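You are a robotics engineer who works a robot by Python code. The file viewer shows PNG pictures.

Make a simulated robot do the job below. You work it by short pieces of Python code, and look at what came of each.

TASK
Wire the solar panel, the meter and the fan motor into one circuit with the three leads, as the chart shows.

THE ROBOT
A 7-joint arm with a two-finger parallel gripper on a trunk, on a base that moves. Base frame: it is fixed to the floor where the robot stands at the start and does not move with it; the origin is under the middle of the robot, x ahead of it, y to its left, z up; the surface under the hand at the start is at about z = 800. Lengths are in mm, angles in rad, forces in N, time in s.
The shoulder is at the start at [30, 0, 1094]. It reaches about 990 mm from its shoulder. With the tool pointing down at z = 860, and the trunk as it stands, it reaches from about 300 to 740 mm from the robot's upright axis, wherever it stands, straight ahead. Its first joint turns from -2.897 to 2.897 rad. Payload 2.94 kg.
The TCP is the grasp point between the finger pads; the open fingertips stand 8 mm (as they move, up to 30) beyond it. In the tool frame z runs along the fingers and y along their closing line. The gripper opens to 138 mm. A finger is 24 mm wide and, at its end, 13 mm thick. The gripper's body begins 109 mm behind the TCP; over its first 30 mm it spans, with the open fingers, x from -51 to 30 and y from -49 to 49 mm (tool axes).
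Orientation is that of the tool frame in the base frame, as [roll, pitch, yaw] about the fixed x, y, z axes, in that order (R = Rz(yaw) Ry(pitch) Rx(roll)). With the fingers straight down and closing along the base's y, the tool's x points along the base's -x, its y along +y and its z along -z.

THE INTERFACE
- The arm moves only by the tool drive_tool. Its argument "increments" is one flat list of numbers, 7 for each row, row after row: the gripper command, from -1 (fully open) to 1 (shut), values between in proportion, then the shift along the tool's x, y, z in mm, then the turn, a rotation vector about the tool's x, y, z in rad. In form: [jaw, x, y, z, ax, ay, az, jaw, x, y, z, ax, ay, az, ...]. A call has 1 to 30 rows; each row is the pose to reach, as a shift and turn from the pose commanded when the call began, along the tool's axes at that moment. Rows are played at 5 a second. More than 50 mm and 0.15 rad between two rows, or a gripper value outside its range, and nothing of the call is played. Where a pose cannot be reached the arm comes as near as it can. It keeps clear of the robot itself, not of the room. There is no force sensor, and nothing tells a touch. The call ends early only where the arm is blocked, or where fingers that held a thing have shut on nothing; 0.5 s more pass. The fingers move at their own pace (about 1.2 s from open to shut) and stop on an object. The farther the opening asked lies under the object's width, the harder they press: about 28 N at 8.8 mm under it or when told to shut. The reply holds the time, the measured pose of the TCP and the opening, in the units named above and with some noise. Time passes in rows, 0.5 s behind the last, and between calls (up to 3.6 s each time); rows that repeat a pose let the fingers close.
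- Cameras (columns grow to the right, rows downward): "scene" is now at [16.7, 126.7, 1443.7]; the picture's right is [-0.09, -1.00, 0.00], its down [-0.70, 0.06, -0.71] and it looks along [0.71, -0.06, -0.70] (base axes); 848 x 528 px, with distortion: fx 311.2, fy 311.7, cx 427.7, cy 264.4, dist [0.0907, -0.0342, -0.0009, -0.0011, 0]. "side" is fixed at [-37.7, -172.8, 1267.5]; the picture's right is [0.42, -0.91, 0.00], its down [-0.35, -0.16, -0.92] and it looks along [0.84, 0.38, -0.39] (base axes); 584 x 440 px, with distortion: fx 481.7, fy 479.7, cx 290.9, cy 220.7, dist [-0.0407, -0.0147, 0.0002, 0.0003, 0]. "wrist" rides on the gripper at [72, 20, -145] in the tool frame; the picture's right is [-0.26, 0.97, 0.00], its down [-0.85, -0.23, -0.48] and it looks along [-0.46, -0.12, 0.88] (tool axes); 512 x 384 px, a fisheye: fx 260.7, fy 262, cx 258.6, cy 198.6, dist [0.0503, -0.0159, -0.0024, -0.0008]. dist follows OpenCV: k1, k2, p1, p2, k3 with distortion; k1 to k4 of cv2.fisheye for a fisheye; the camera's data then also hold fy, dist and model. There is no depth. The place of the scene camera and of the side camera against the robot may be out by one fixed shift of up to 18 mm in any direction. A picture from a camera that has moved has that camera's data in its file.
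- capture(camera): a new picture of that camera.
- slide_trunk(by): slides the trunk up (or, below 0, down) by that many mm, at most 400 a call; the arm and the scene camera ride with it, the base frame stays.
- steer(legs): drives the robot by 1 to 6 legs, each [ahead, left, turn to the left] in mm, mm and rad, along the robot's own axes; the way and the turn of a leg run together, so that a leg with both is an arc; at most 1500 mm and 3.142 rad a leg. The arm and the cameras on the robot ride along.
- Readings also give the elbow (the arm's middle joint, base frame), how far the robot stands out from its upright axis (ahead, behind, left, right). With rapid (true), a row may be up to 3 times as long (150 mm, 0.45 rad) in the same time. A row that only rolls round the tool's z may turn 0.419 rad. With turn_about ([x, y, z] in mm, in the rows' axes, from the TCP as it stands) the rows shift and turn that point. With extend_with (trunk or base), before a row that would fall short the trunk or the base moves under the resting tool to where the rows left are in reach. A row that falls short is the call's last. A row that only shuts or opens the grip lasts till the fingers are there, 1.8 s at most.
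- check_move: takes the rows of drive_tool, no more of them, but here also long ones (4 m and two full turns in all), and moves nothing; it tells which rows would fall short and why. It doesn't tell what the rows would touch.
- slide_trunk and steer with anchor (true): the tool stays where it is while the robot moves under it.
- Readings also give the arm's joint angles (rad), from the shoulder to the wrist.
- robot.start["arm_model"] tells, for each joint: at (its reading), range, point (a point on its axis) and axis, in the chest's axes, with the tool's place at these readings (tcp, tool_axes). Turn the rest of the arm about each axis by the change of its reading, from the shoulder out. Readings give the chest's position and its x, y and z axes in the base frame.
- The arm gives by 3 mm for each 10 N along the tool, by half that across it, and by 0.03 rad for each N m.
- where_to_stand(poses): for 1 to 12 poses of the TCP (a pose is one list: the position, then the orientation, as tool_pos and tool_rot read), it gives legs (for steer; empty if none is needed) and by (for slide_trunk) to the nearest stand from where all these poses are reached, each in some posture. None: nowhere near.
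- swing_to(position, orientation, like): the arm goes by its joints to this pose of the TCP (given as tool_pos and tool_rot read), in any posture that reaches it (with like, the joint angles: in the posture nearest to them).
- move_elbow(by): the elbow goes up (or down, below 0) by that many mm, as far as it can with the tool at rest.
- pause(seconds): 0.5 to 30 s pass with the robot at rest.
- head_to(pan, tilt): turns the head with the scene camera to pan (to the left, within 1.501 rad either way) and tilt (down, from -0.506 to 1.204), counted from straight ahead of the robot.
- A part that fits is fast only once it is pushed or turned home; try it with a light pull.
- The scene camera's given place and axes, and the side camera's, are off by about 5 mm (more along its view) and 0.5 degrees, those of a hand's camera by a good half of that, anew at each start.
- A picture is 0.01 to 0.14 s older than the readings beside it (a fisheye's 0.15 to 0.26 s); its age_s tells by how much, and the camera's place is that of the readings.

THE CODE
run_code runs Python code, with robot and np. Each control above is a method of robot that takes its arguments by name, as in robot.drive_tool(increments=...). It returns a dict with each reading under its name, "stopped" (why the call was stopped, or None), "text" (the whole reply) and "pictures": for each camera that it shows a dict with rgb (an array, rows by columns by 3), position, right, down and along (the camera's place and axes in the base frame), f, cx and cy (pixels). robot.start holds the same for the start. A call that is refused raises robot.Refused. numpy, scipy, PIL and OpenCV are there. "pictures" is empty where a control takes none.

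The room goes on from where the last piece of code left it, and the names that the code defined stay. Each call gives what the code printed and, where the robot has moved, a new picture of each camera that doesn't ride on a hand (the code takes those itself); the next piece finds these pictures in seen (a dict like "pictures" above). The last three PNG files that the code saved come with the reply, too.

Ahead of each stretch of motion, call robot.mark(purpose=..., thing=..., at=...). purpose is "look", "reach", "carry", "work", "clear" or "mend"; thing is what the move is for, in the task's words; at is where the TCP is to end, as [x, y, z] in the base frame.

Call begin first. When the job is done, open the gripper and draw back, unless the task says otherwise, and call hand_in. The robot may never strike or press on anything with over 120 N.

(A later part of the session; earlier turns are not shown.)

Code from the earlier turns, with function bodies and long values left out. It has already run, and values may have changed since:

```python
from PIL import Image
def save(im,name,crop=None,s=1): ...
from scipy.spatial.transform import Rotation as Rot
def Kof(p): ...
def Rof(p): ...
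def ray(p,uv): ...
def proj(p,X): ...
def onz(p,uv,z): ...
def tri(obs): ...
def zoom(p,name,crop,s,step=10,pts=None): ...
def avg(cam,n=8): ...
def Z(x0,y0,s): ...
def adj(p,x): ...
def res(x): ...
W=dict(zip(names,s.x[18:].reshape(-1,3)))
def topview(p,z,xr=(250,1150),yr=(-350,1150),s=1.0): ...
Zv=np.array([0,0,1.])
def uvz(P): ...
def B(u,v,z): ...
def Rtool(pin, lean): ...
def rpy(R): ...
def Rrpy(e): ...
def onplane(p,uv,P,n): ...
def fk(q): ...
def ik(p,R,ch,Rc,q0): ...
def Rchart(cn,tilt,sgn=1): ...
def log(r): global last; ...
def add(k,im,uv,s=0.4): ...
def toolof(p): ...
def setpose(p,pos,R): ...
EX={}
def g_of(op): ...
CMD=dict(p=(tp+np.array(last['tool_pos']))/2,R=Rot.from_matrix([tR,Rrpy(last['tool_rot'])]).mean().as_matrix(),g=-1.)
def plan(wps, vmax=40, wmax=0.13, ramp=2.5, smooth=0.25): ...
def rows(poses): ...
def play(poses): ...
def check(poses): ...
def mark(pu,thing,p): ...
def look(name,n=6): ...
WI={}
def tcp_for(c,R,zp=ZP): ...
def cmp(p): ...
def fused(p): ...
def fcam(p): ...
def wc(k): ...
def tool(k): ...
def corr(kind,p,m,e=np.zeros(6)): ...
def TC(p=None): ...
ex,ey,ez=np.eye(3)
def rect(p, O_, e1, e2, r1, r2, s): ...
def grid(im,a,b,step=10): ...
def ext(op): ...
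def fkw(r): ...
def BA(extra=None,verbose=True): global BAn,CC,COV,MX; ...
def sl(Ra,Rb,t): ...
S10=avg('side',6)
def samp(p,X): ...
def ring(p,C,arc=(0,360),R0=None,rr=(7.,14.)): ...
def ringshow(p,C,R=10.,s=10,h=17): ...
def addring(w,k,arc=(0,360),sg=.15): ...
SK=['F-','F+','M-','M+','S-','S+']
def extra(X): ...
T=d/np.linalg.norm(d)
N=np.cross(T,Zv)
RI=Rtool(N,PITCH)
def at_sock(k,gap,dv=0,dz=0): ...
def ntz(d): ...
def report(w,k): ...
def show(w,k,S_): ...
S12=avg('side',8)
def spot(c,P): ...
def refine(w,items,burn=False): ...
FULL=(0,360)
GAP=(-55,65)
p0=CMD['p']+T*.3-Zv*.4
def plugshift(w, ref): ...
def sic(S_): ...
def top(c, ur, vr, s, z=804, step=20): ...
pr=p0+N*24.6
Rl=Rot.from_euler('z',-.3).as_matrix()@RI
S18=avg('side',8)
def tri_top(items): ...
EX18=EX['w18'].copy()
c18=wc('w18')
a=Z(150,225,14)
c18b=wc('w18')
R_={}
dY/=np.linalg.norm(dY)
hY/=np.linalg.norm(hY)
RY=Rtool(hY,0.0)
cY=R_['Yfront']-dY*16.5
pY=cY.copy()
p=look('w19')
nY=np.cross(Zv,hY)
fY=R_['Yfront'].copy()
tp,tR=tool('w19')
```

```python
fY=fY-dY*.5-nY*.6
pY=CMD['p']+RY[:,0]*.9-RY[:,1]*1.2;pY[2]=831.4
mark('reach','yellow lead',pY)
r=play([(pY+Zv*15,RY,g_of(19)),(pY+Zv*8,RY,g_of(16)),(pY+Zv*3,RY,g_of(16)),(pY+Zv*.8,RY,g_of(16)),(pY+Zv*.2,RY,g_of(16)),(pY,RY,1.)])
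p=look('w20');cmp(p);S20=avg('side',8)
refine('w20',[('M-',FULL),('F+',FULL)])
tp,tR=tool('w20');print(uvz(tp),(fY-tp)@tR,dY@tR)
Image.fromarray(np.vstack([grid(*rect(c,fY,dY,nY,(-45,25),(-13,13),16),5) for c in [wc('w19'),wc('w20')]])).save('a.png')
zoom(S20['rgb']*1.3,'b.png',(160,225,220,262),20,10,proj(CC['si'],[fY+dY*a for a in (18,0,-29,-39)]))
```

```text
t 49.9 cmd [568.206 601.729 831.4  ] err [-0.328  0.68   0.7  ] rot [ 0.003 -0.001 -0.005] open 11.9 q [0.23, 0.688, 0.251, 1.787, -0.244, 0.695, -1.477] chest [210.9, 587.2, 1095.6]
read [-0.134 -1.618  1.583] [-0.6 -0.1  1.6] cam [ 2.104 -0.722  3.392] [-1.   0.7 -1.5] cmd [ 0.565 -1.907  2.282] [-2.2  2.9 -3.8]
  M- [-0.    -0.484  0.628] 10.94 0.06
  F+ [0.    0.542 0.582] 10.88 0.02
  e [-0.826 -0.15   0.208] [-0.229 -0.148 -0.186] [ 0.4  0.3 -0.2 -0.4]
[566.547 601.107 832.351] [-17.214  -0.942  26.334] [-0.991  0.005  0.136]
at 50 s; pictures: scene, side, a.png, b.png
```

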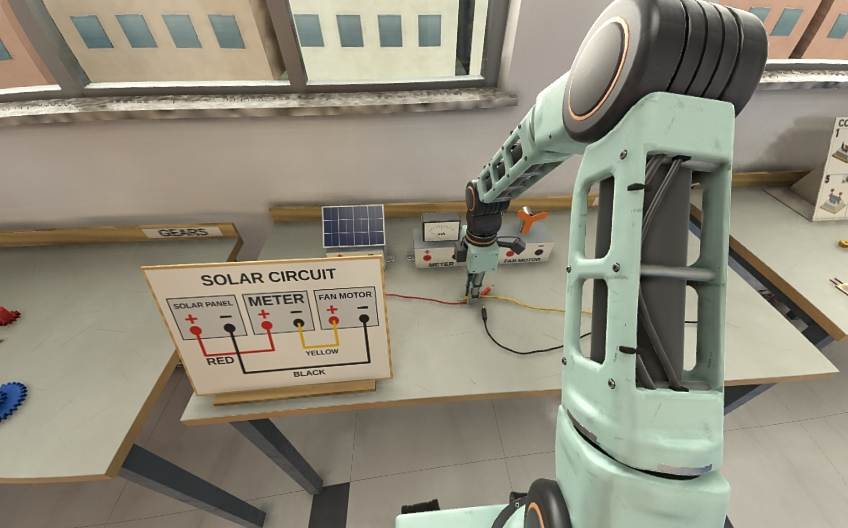

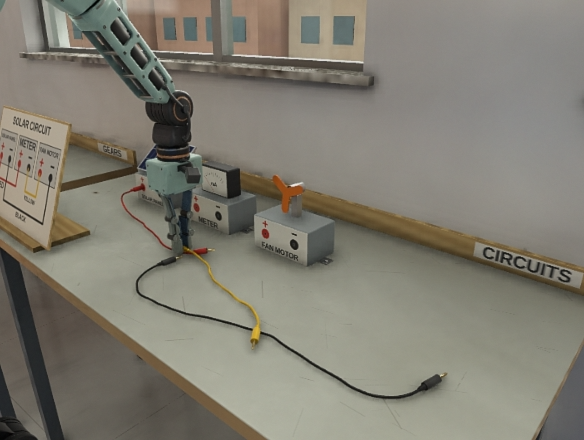

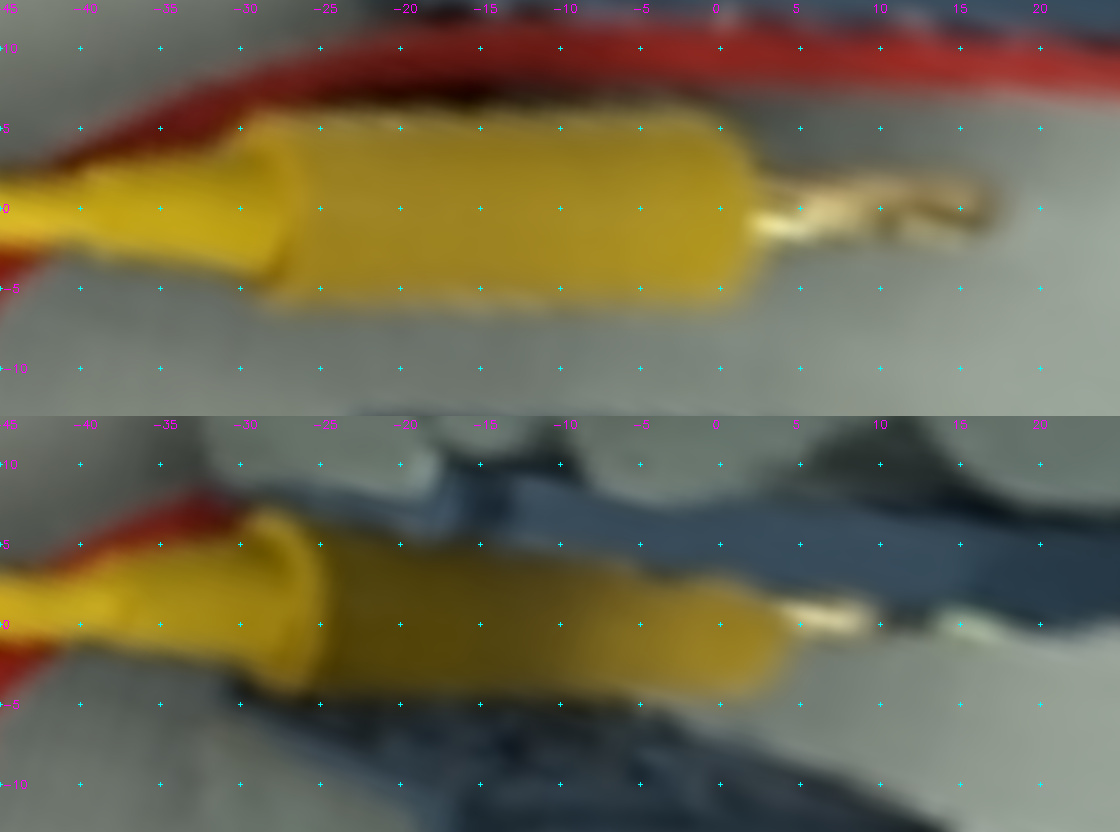

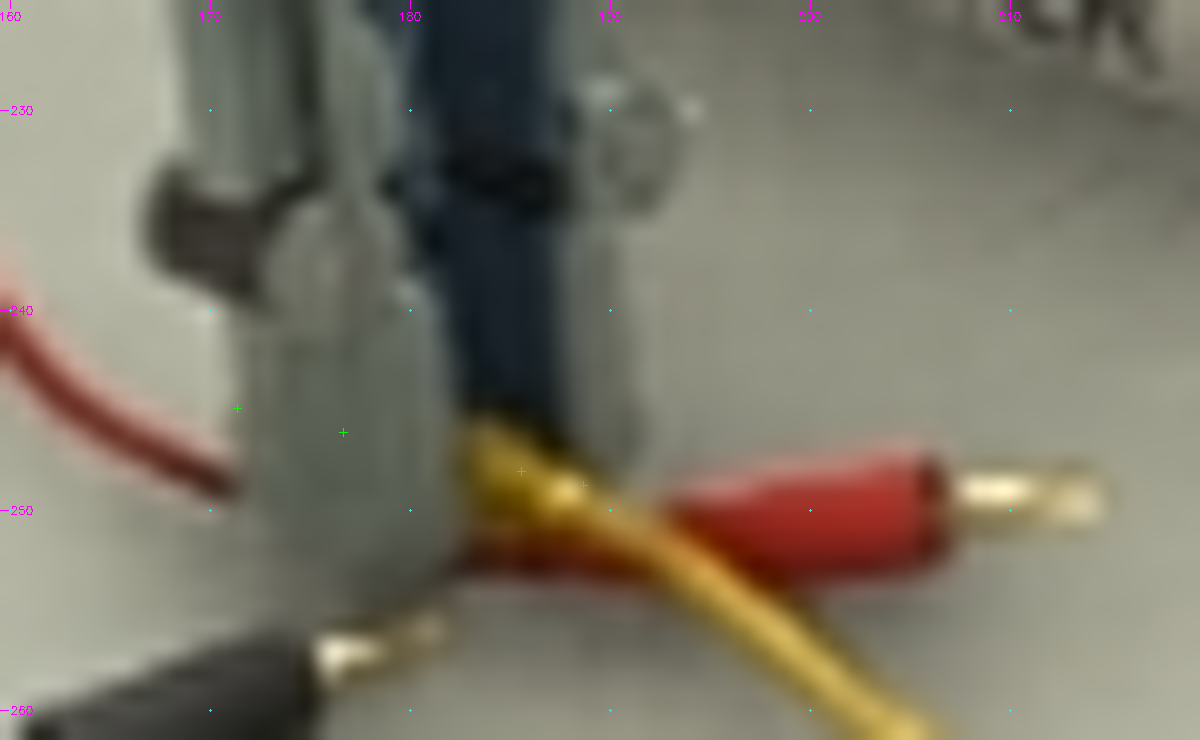

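```python
TIP=np.array([-36.4,0,28.9]);PITCH=.134;RI=Rtool(N,PITCH)
pt=at_sock('F+',7,.3,-.7)
mark('carry','yellow lead',pt)
r=play(plan([(pY+Zv*30-hY*8,sl(RY,RI,.03),1.),(pt-N*22+Zv*12+T*15,sl(RY,RI,.95),1.),(pt-N*9,RI,1.),(pt,RI,1.)],vmax=15,wmax=.135,ramp=2))
p=look('w21');S21=avg('side',8);cmp(p)
refine('w21',[('M-',FULL),('M+',FULL),('F-',FULL),('F+',GAP)]);report('w21','F+');show('w21','F+',S21);print(plugshift('w21','w20'))
```

```text
t 53.8 cmd [640.242 473.531 861.834] err [-0.596  0.753 -0.534] rot [-0.001  0.    -0.003] open 11.9 q [0.197, 0.749, -0.099, 1.545, 0.155, 0.728, -0.365] chest [210.9, 587.2, 1095.6]
read [-0.8   -0.162  0.347] [ 2.9 -1.7 -0.3] cam [-0.817 -0.884  0.749] [ 2.6 -1.4 -2.4] cmd [-1.473 -0.904 -0.104] [ 1.9 -1.7 -3.4]
  M- [-0.     0.036  0.239] 10.95 0.06
  M+ [-0.    -0.537 -0.015] 10.77 0.13
  F- [-0.     1.332  0.258] 10.91 0.12
  F+ [-0.     0.823  0.348] 10.5 0.07
  e [-0.76  -0.73   0.607] [ 0.57  -0.259  0.031] [-0.5 -0.3  0.9  0.3 -0.5  0.2 -0.  -0.3]
w21 tip-socket [-8.841 -0.305 -0.698] cmd [-7.   0.3 -0.7] fk [-8.484  1.141 -1.064] rot [ 0.755  0.642 -3.292]
[0.478 5.292]
at 54 s; pictures: scene, side, b.png, c.png
```

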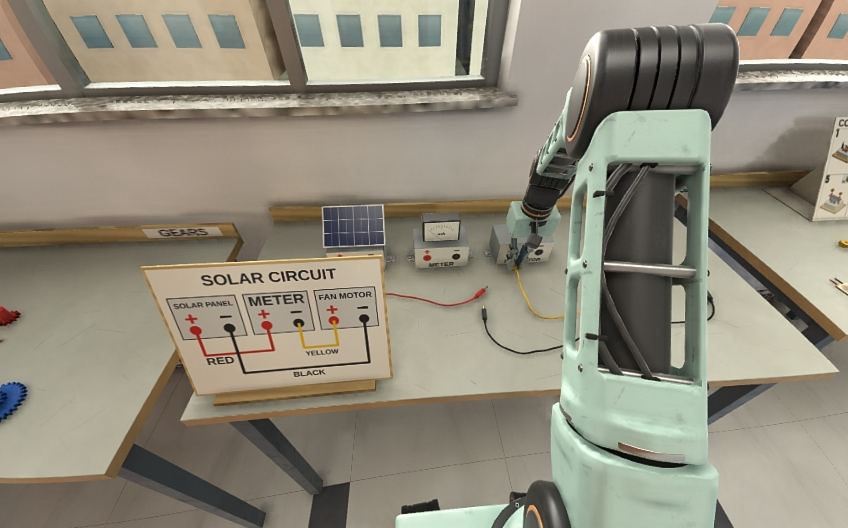

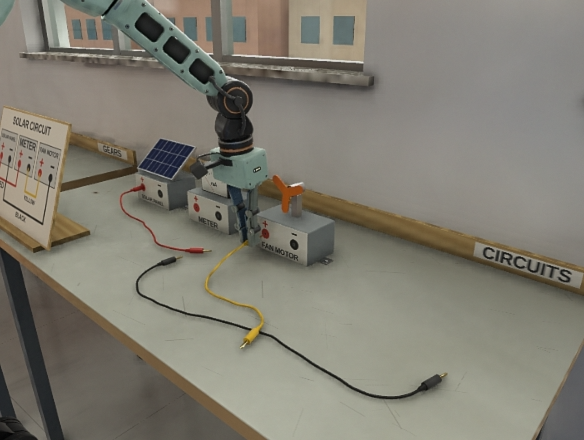

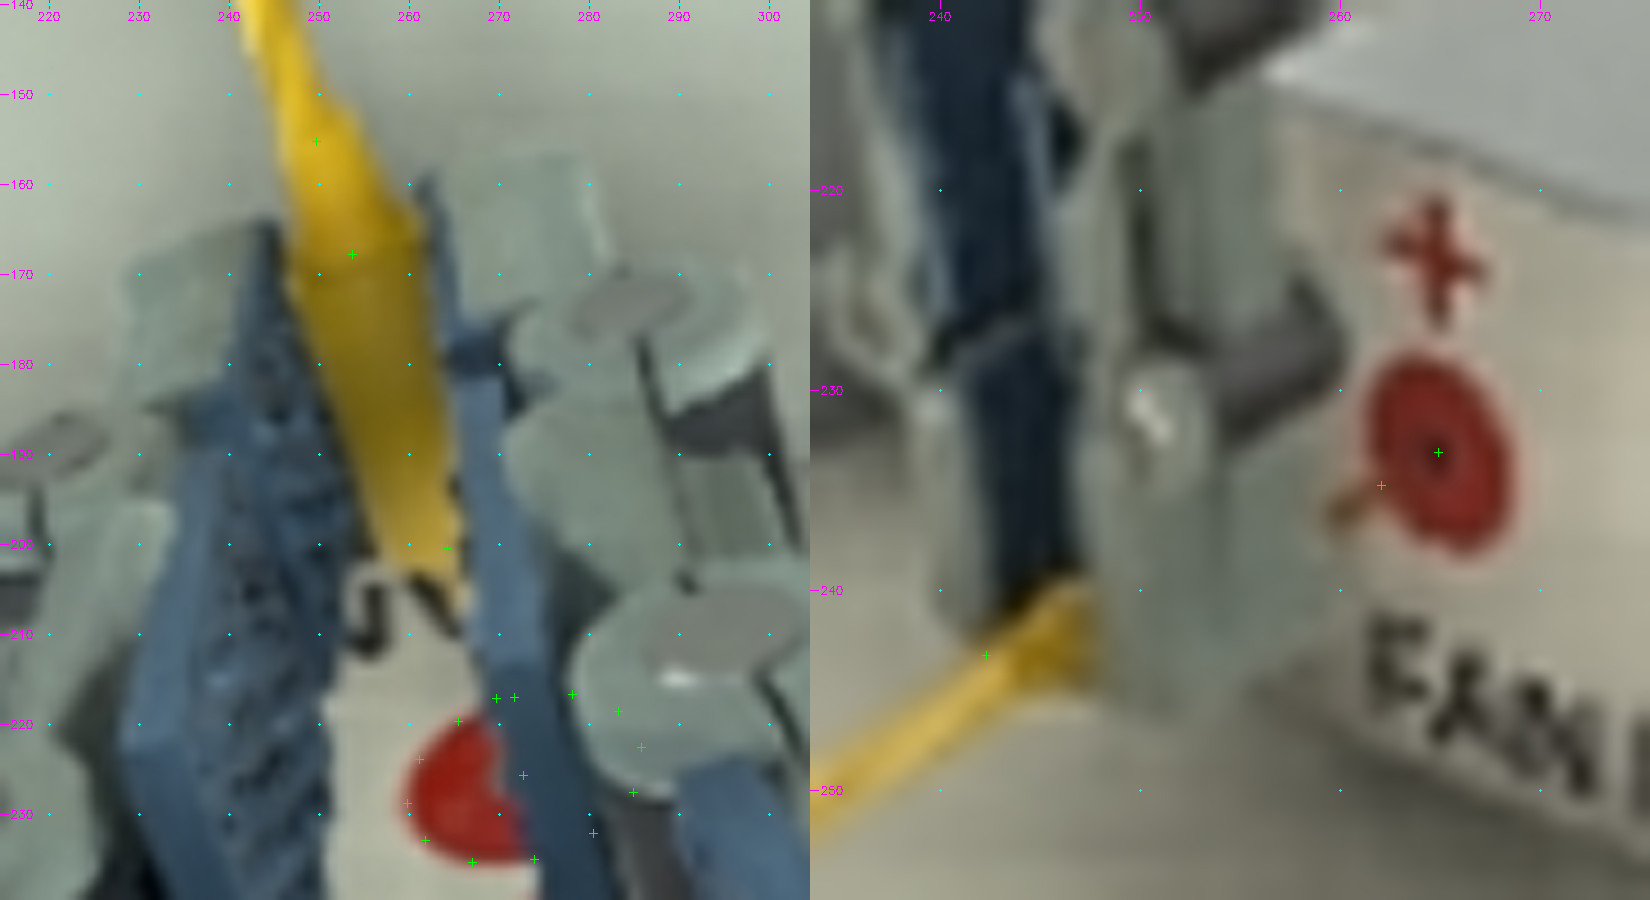

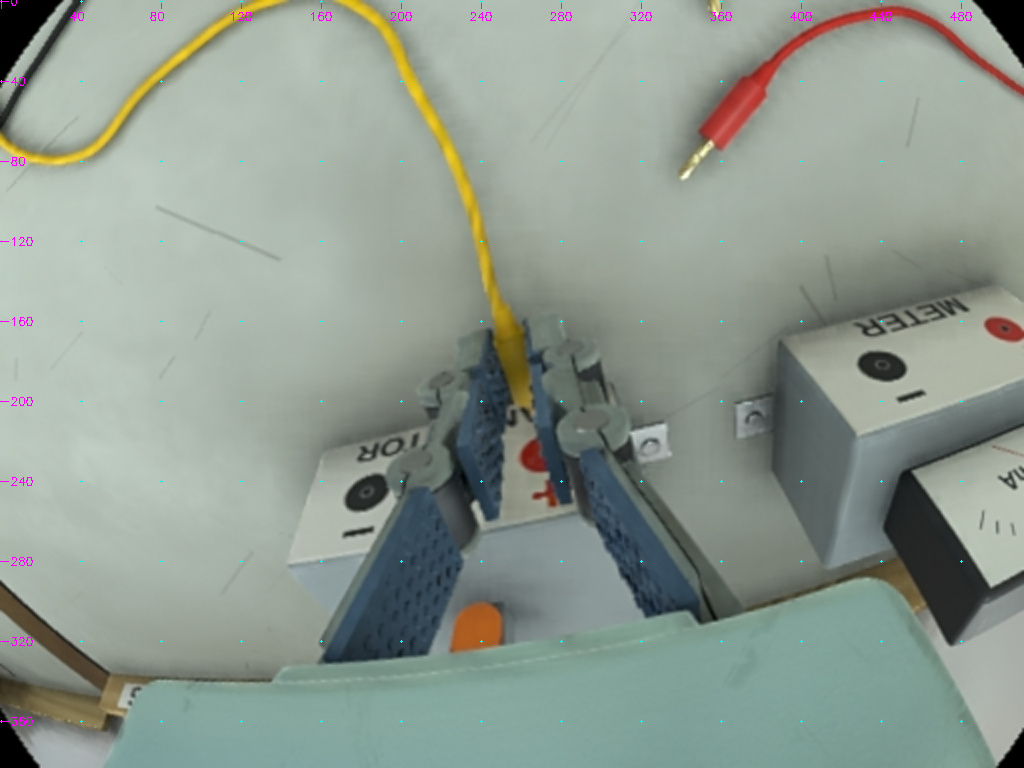

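```python
def sideaxis(w,S_,TIPx=None,PIT=None):
    TIPx=TIP if TIPx is None else TIPx;PIT=PITCH if PIT is None else PIT
    tp,tR=tool(w);ax=tR@np.array([-np.cos(PIT),0,np.sin(PIT)]);up=np.cross(ax,tR[:,1])
    im,a,b=rect(sic(S_),tp+tR@TIPx,ax,up,(-75,20),(-12,12),12)
    return grid(im*1.4,a,b,5)
Image.fromarray(np.vstack([sideaxis('w12',S12,np.array([-33.3,0,28.1]),.117),sideaxis('w10',S10,np.array([-33.3,0,28.1]),.117),sideaxis('w21',S21)])).save('a.png')
def inhand(w,TIPx=None,PIT=None):
    TIPx=TIP if TIPx is None else TIPx;PIT=PITCH if PIT is None else PIT
    c=TC(WI[w]);ax=np.array([-np.cos(PIT),0,np.sin(PIT)]);im,a,b=rect(c,TIPx,ax,ey,(-75,20),(-10,10),12);return grid(255*(np.clip(im,0,255)/255)**.8,a,b,5)
Image.fromarray(np.vstack([inhand('w12',np.array([-33.3,0,28.1]),.117),inhand('w20'),inhand('w21')])).save('b.png')
```

```text
at 54 s; pictures: a.png, b.png
```

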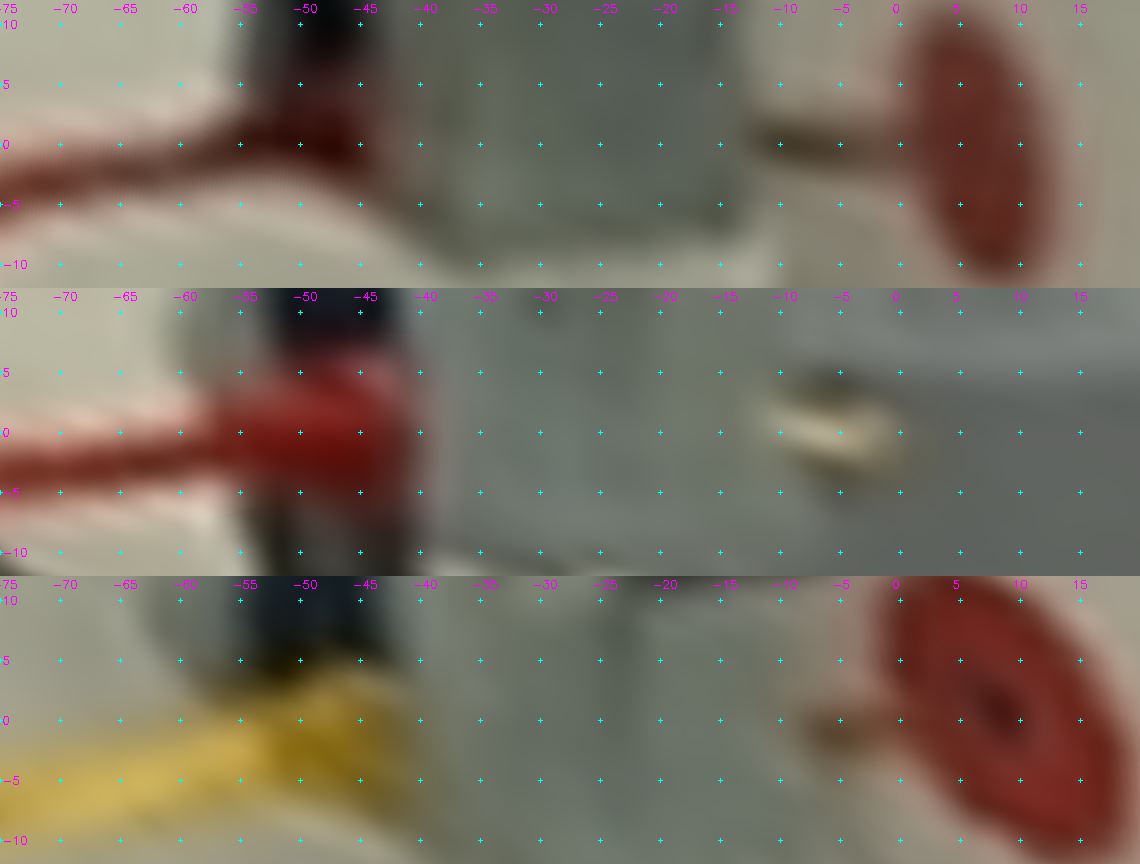

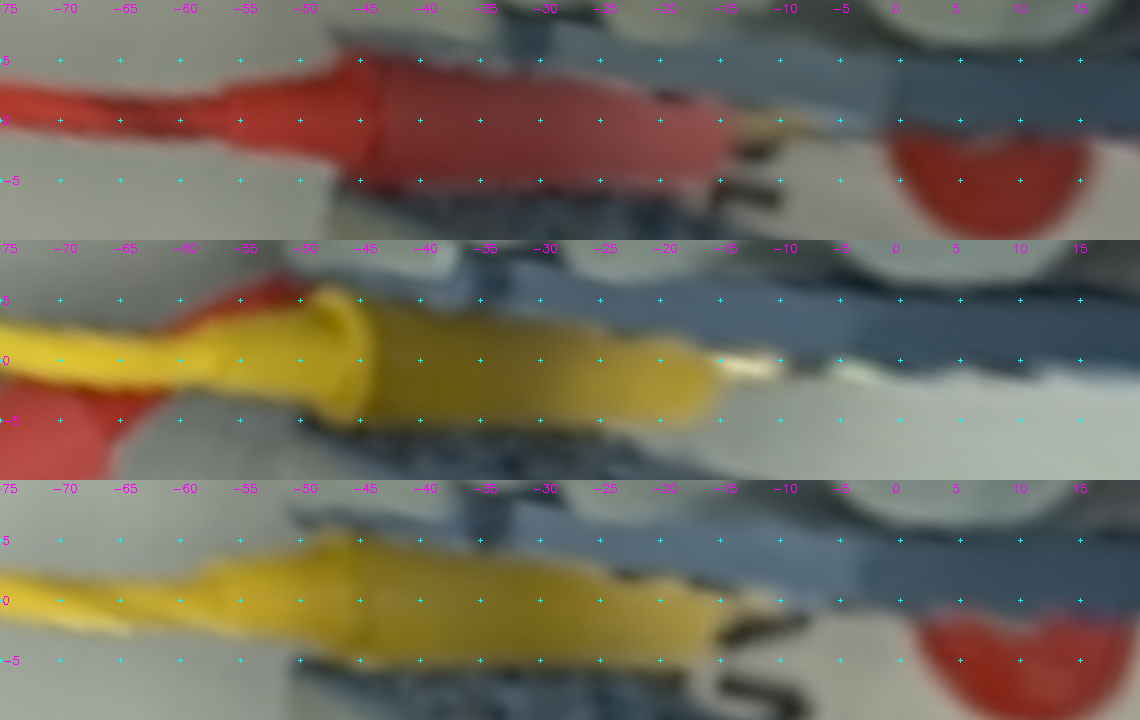

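```python
TIP=np.array([-35.1,0,29.5])
p0=CMD['p']+T*.25+Zv*1.4
mark('work','yellow lead',p0+N*33)
r=play([(p0+N*a,RI,1.) for a in (2.5,6,9.5,12.5,15.5)])
p=look('w22');S22=avg('side',8);cmp(p)
refine('w22',[('M-',FULL),('M+',FULL),('F-',FULL)]);report('w22','F+');show('w22','F+',S22);print(plugshift('w22','w21'))
Image.fromarray(np.vstack([inhand('w13',np.array([-33.3,0,28.1]),.117),inhand('w21'),inhand('w22')])).save('a.png')
```

```text
t 55.1 cmd [655.743 473.601 863.234] err [-1.174 -0.483 -0.834] rot [ 0.002  0.001 -0.001] open 11.9 q [0.192, 0.778, -0.101, 1.478, 0.152, 0.764, -0.354] chest [210.7, 587.2, 1095.6]
read [-0.329 -0.387  2.549] [-0.6  1.  -1.3] cam [ 0.078 -0.403  2.009] [ 0.4  1.5 -3.4] cmd [-1.598  0.114  1.879] [ 0.8  0.  -2.4]
  M- [ 0.    -1.947  3.378] 10.73 0.08
  M+ [-0.    -3.33   3.233] 10.65 0.17
  F- [0.    2.402 3.727] 10.69 0.11
  e [-2.291 -0.425 -0.597] [ 0.728  0.318 -0.308] [ 0.1 -0.3  0.3 -0.  -0.7 -0.7]
w22 tip-socket [ 3.442 -0.609 -0.332] cmd [ 7.292  0.55  -0.068] fk [5.458 0.379 1.581] rot [ 0.623  0.637 -2.07 ]
[-0.097 -0.183]
at 55 s; pictures: scene, side, b.png, c.png, a.png
```

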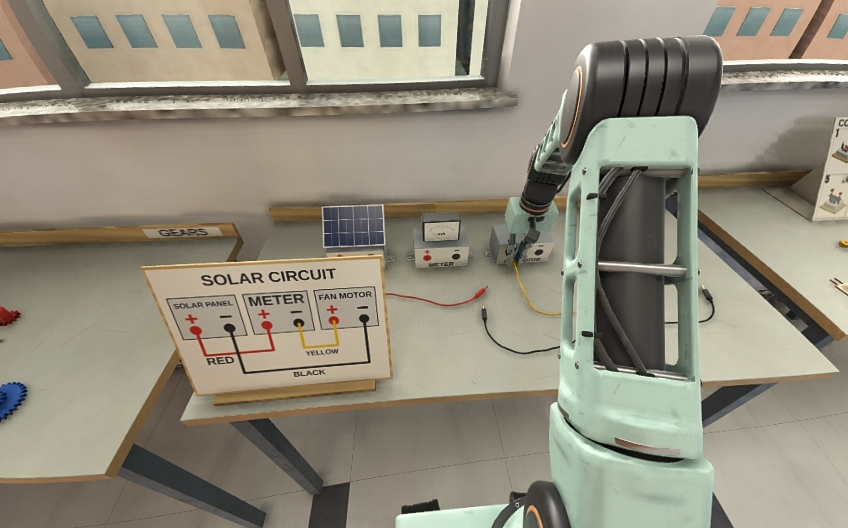

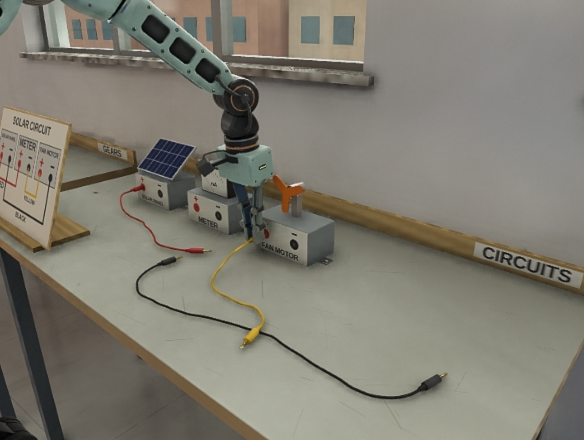

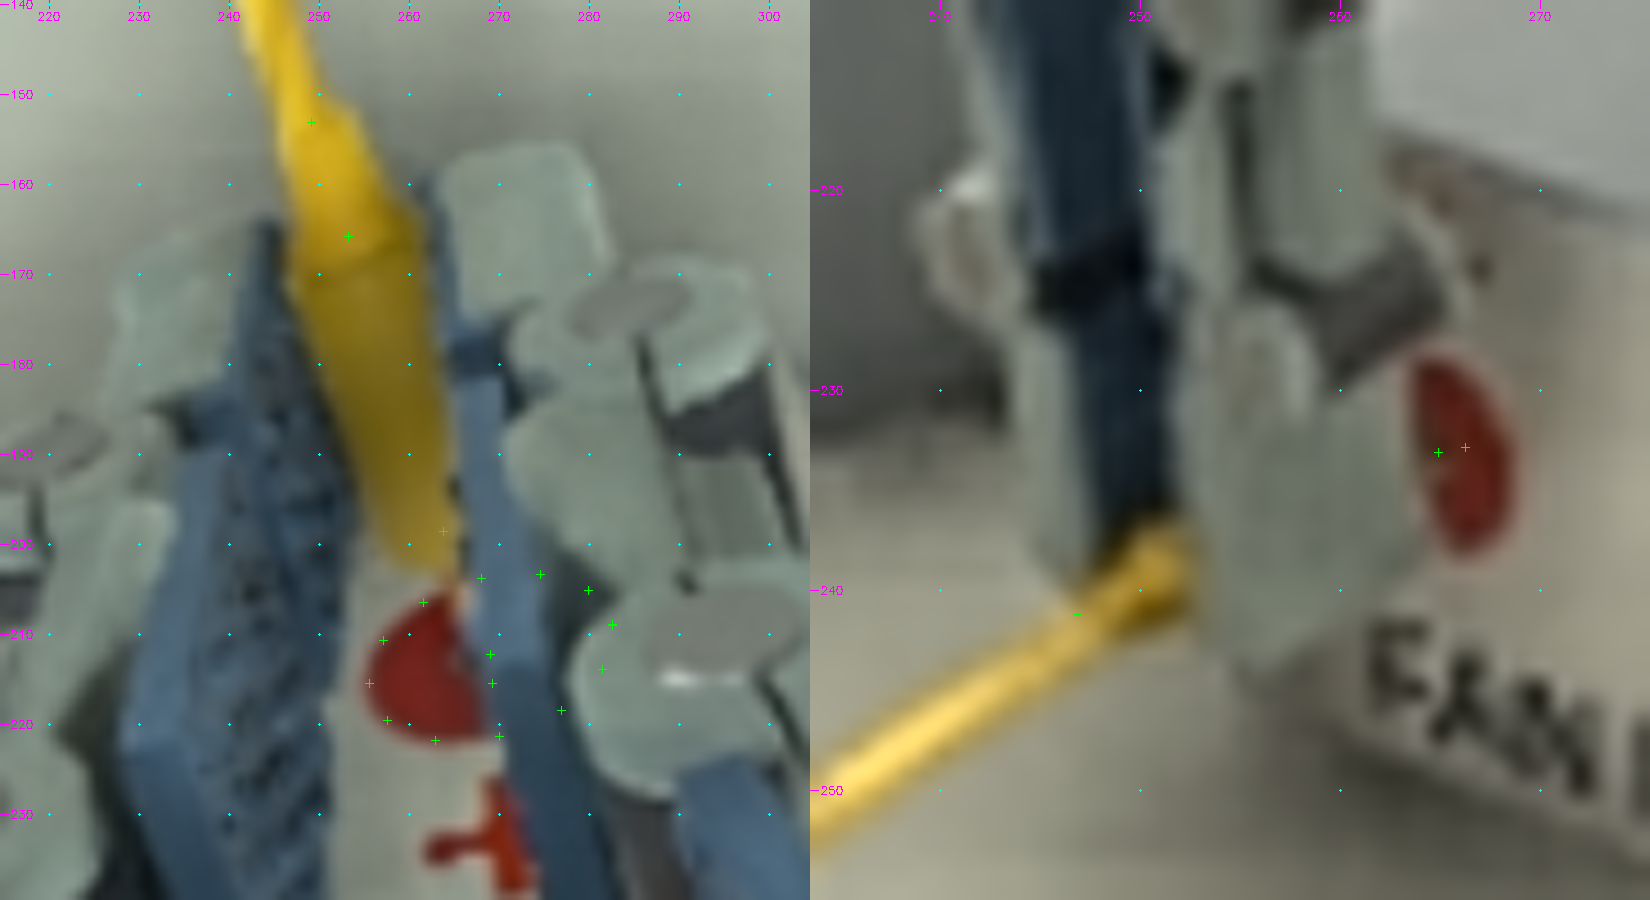

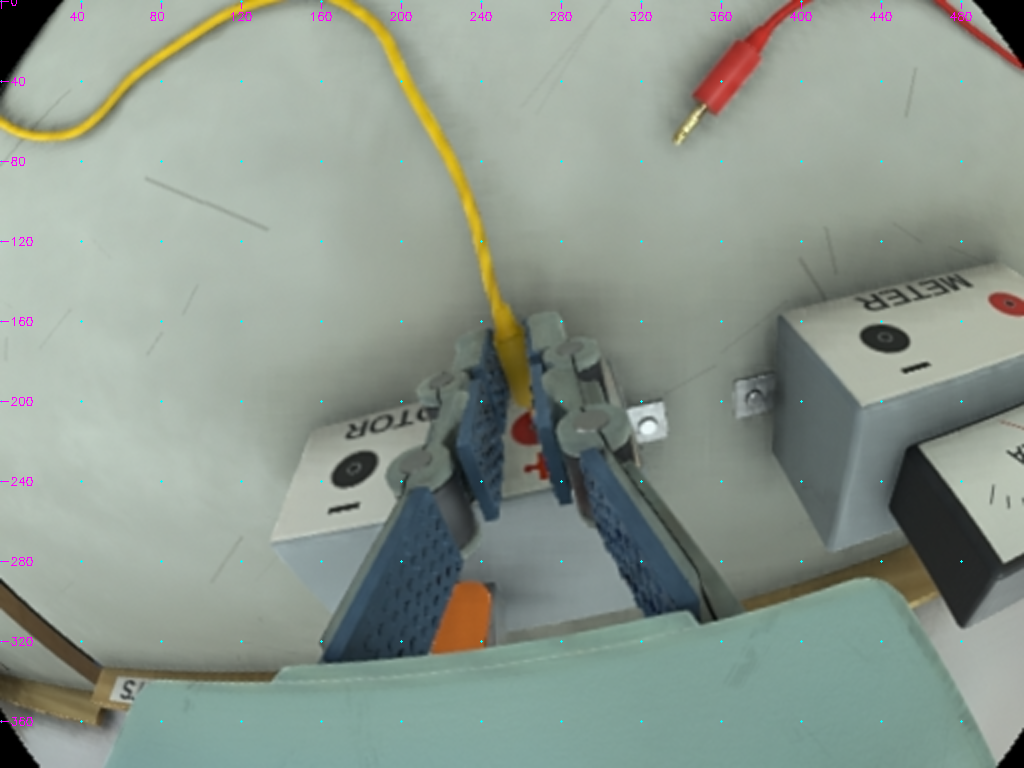

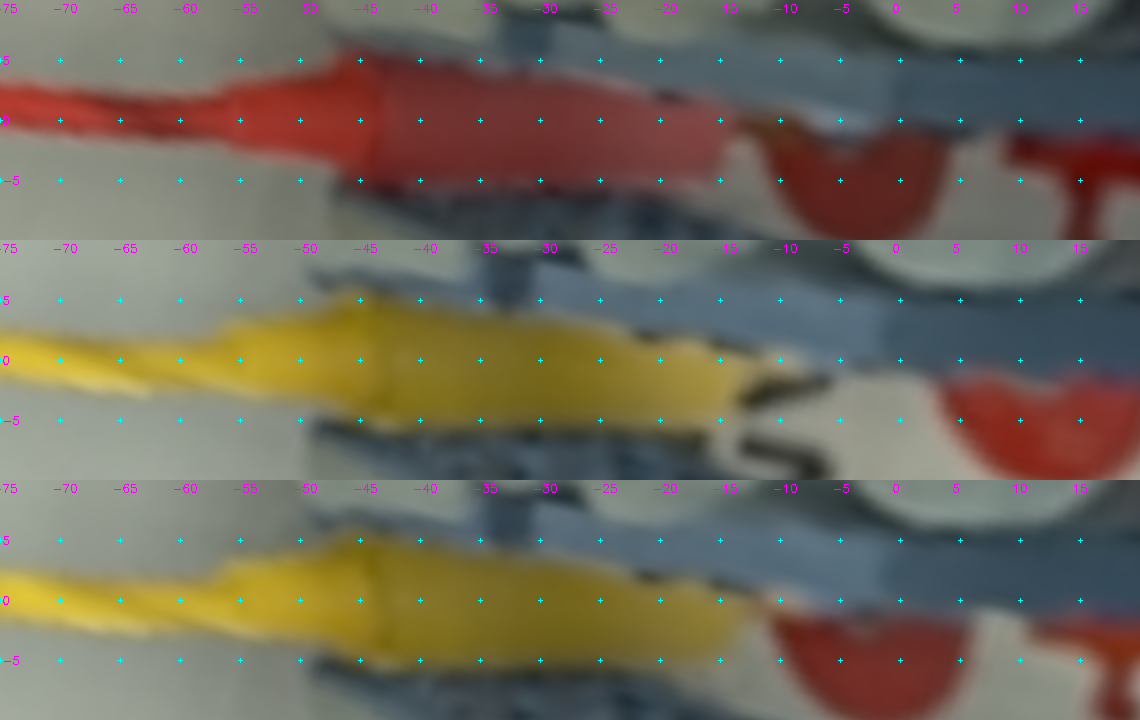

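```python
p0=p0+T*.2
mark('work','yellow lead',p0+N*33)
r=play([(p0+N*a,RI,1.) for a in (18.5,22,25.5,28.5,31,32.4,33.2)])
p=look('w23');S23=avg('side',8)
FI=[('M-',FULL),('F-',FULL)]
refine('w23',FI);report('w23','F+');print(plugshift('w23','w21'))
Image.fromarray(np.vstack([inhand('w15',np.array([-33.3,0,28.1]),.117),inhand('w22'),inhand('w23')])).save('a.png')
zoom(S23,'b.png',(190,130,340,270),6)
```

```text
t 56.6 cmd [673.445 473.596 863.234] err [-7.035 -0.357  0.866] rot [ 0.002  0.013 -0.005] open 11.9 q [0.185, 0.817, -0.105, 1.403, 0.147, 0.812, -0.337] chest [209.3, 588.3, 1095.0]
  M- [-0.     0.782 -0.091] 10.95 0.06
  F- [-0.     0.606 -0.008] 10.89 0.1
  e [ 0.06  -0.595 -0.048] [-0.248  0.072 -0.374] [-0.2  0.1 -0.2 -0. ]
w23 tip-socket [17.403 -0.494 -0.138] cmd [24.992  0.75  -0.068] fk [16.557  1.122  0.663] rot [ 0.233 11.772 -4.454]
[-0.088 -0.507]
at 57 s; pictures: scene, side, a.png, b.png
```

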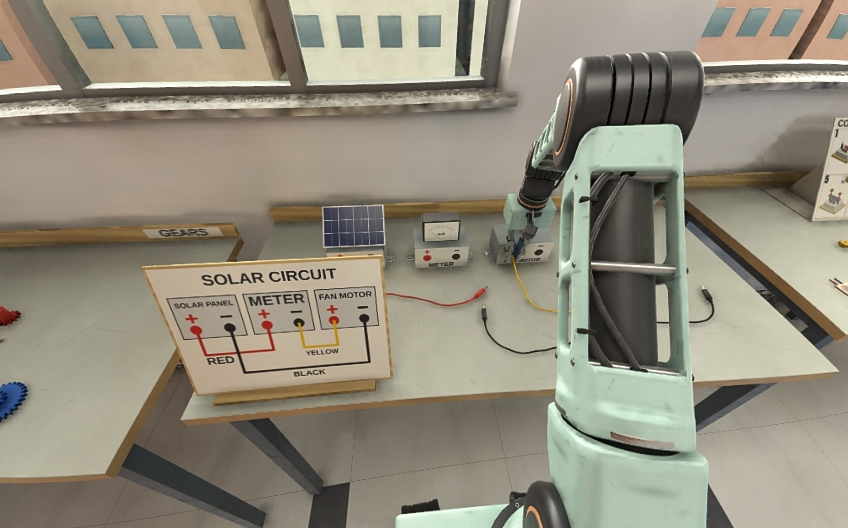

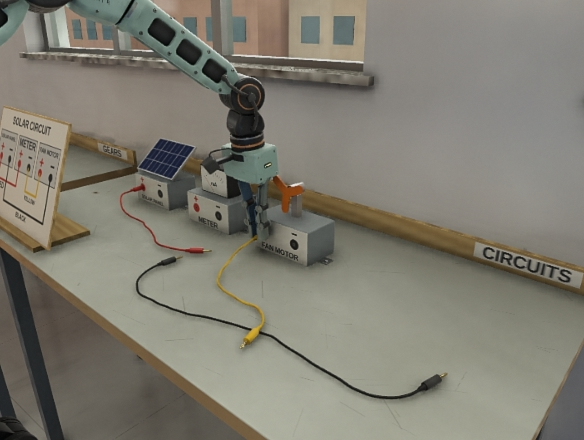

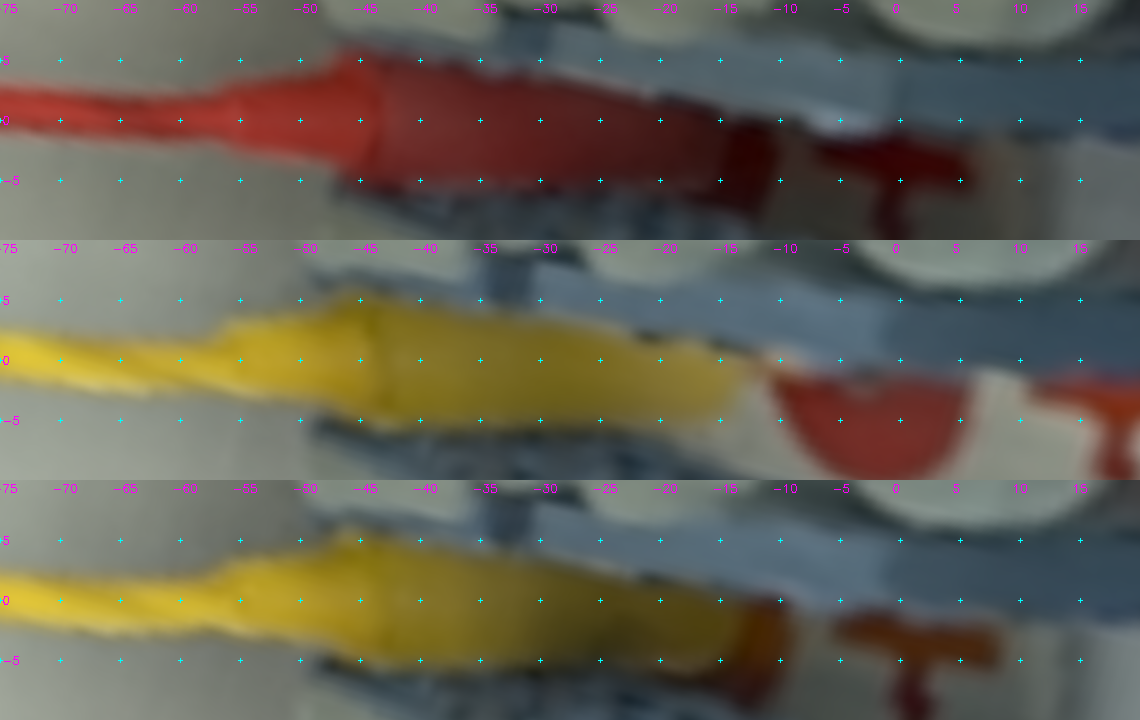

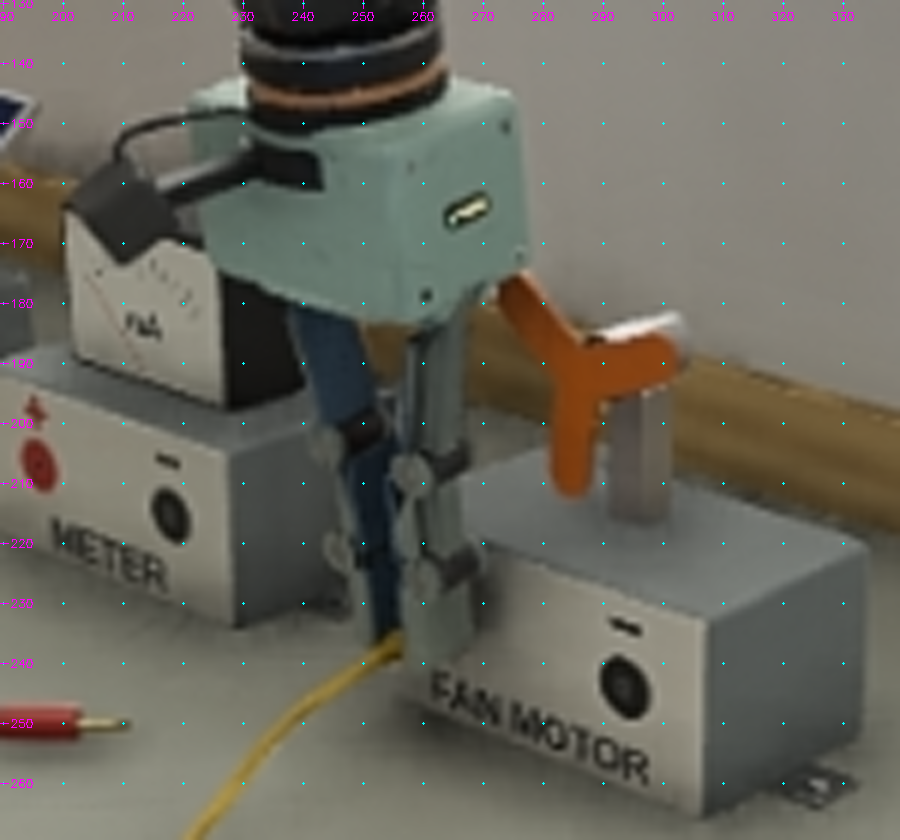

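```python
mark('work','yellow lead',p0+N*35.5)
r=play([(p0+N*a,RI,1.) for a in (34.5,35.5)])
p=look('w24');refine('w24',FI);report('w24','F+');print(plugshift('w24','w21'))
mark('work','yellow lead',p0+N*25.8)
r=play([(p0+N*a,RI,1.) for a in (31.5,28,25.8)])
p=look('w25');refine('w25',FI);report('w25','F+');print(plugshift('w25','w21'))
Image.fromarray(np.vstack([inhand('w16',np.array([-33.3,0,28.1]),.117),inhand('w23'),inhand('w24'),inhand('w25')])).save('a.png')
S25=avg('side',8);SC25=avg('scene',6)
Image.fromarray(np.hstack([top(c,(540,640),(510,620),7,806,10) for c in (wc('w21'),sic(S25))])).save('b.png')
zoom(S25['rgb']*1.3,'c.png',(175,238,220,262),24,10)
```

```text
t 57.3 cmd [675.744 473.57  863.234] err [-9.115 -0.37   1.166] rot [ 0.004  0.019 -0.005] open 11.9 q [0.185, 0.826, -0.106, 1.389, 0.147, 0.827, -0.335] chest [208.8, 588.5, 1095.0]
  M- [-0.     0.739 -0.763] 10.98 0.09
  F- [-0.    -0.032 -1.298] 10.93 0.08
  e [ 0.398 -0.397  0.469] [-0.716  0.08   0.661] [-0.1 -0.2 -0.1  0.5]
w24 tip-socket [17.489 -0.506 -0.294] cmd [27.292  0.75  -0.068] fk [16.141  1.104 -0.646] rot [ 1.832 20.103 -4.386]
[-0.045 -0.543]
t 58.1 cmd [666.045 473.682 863.234] err [ 0.02  -0.334  0.566] rot [-0.003  0.    -0.006] open 11.9 q [0.185, 0.805, -0.105, 1.428, 0.148, 0.787, -0.339] chest [211.0, 586.8, 1095.1]
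  M- [ 0.    -0.323 -0.235] 10.9 0.1
  F- [ 0.    -0.493 -0.117] 10.86 0.06
  e [0.078 0.403 0.048] [ 0.332 -0.122 -0.03 ] [ 0.1  0.1  0.1 -0.1]
w25 tip-socket [17.401 -0.44   0.08 ] cmd [17.592  0.75  -0.068] fk [16.522 -0.219  0.047] rot [-2.637  0.771 -5.654]
[-0.023 -0.552]
at 58 s; pictures: scene, side, a.png, b.png, c.png
```

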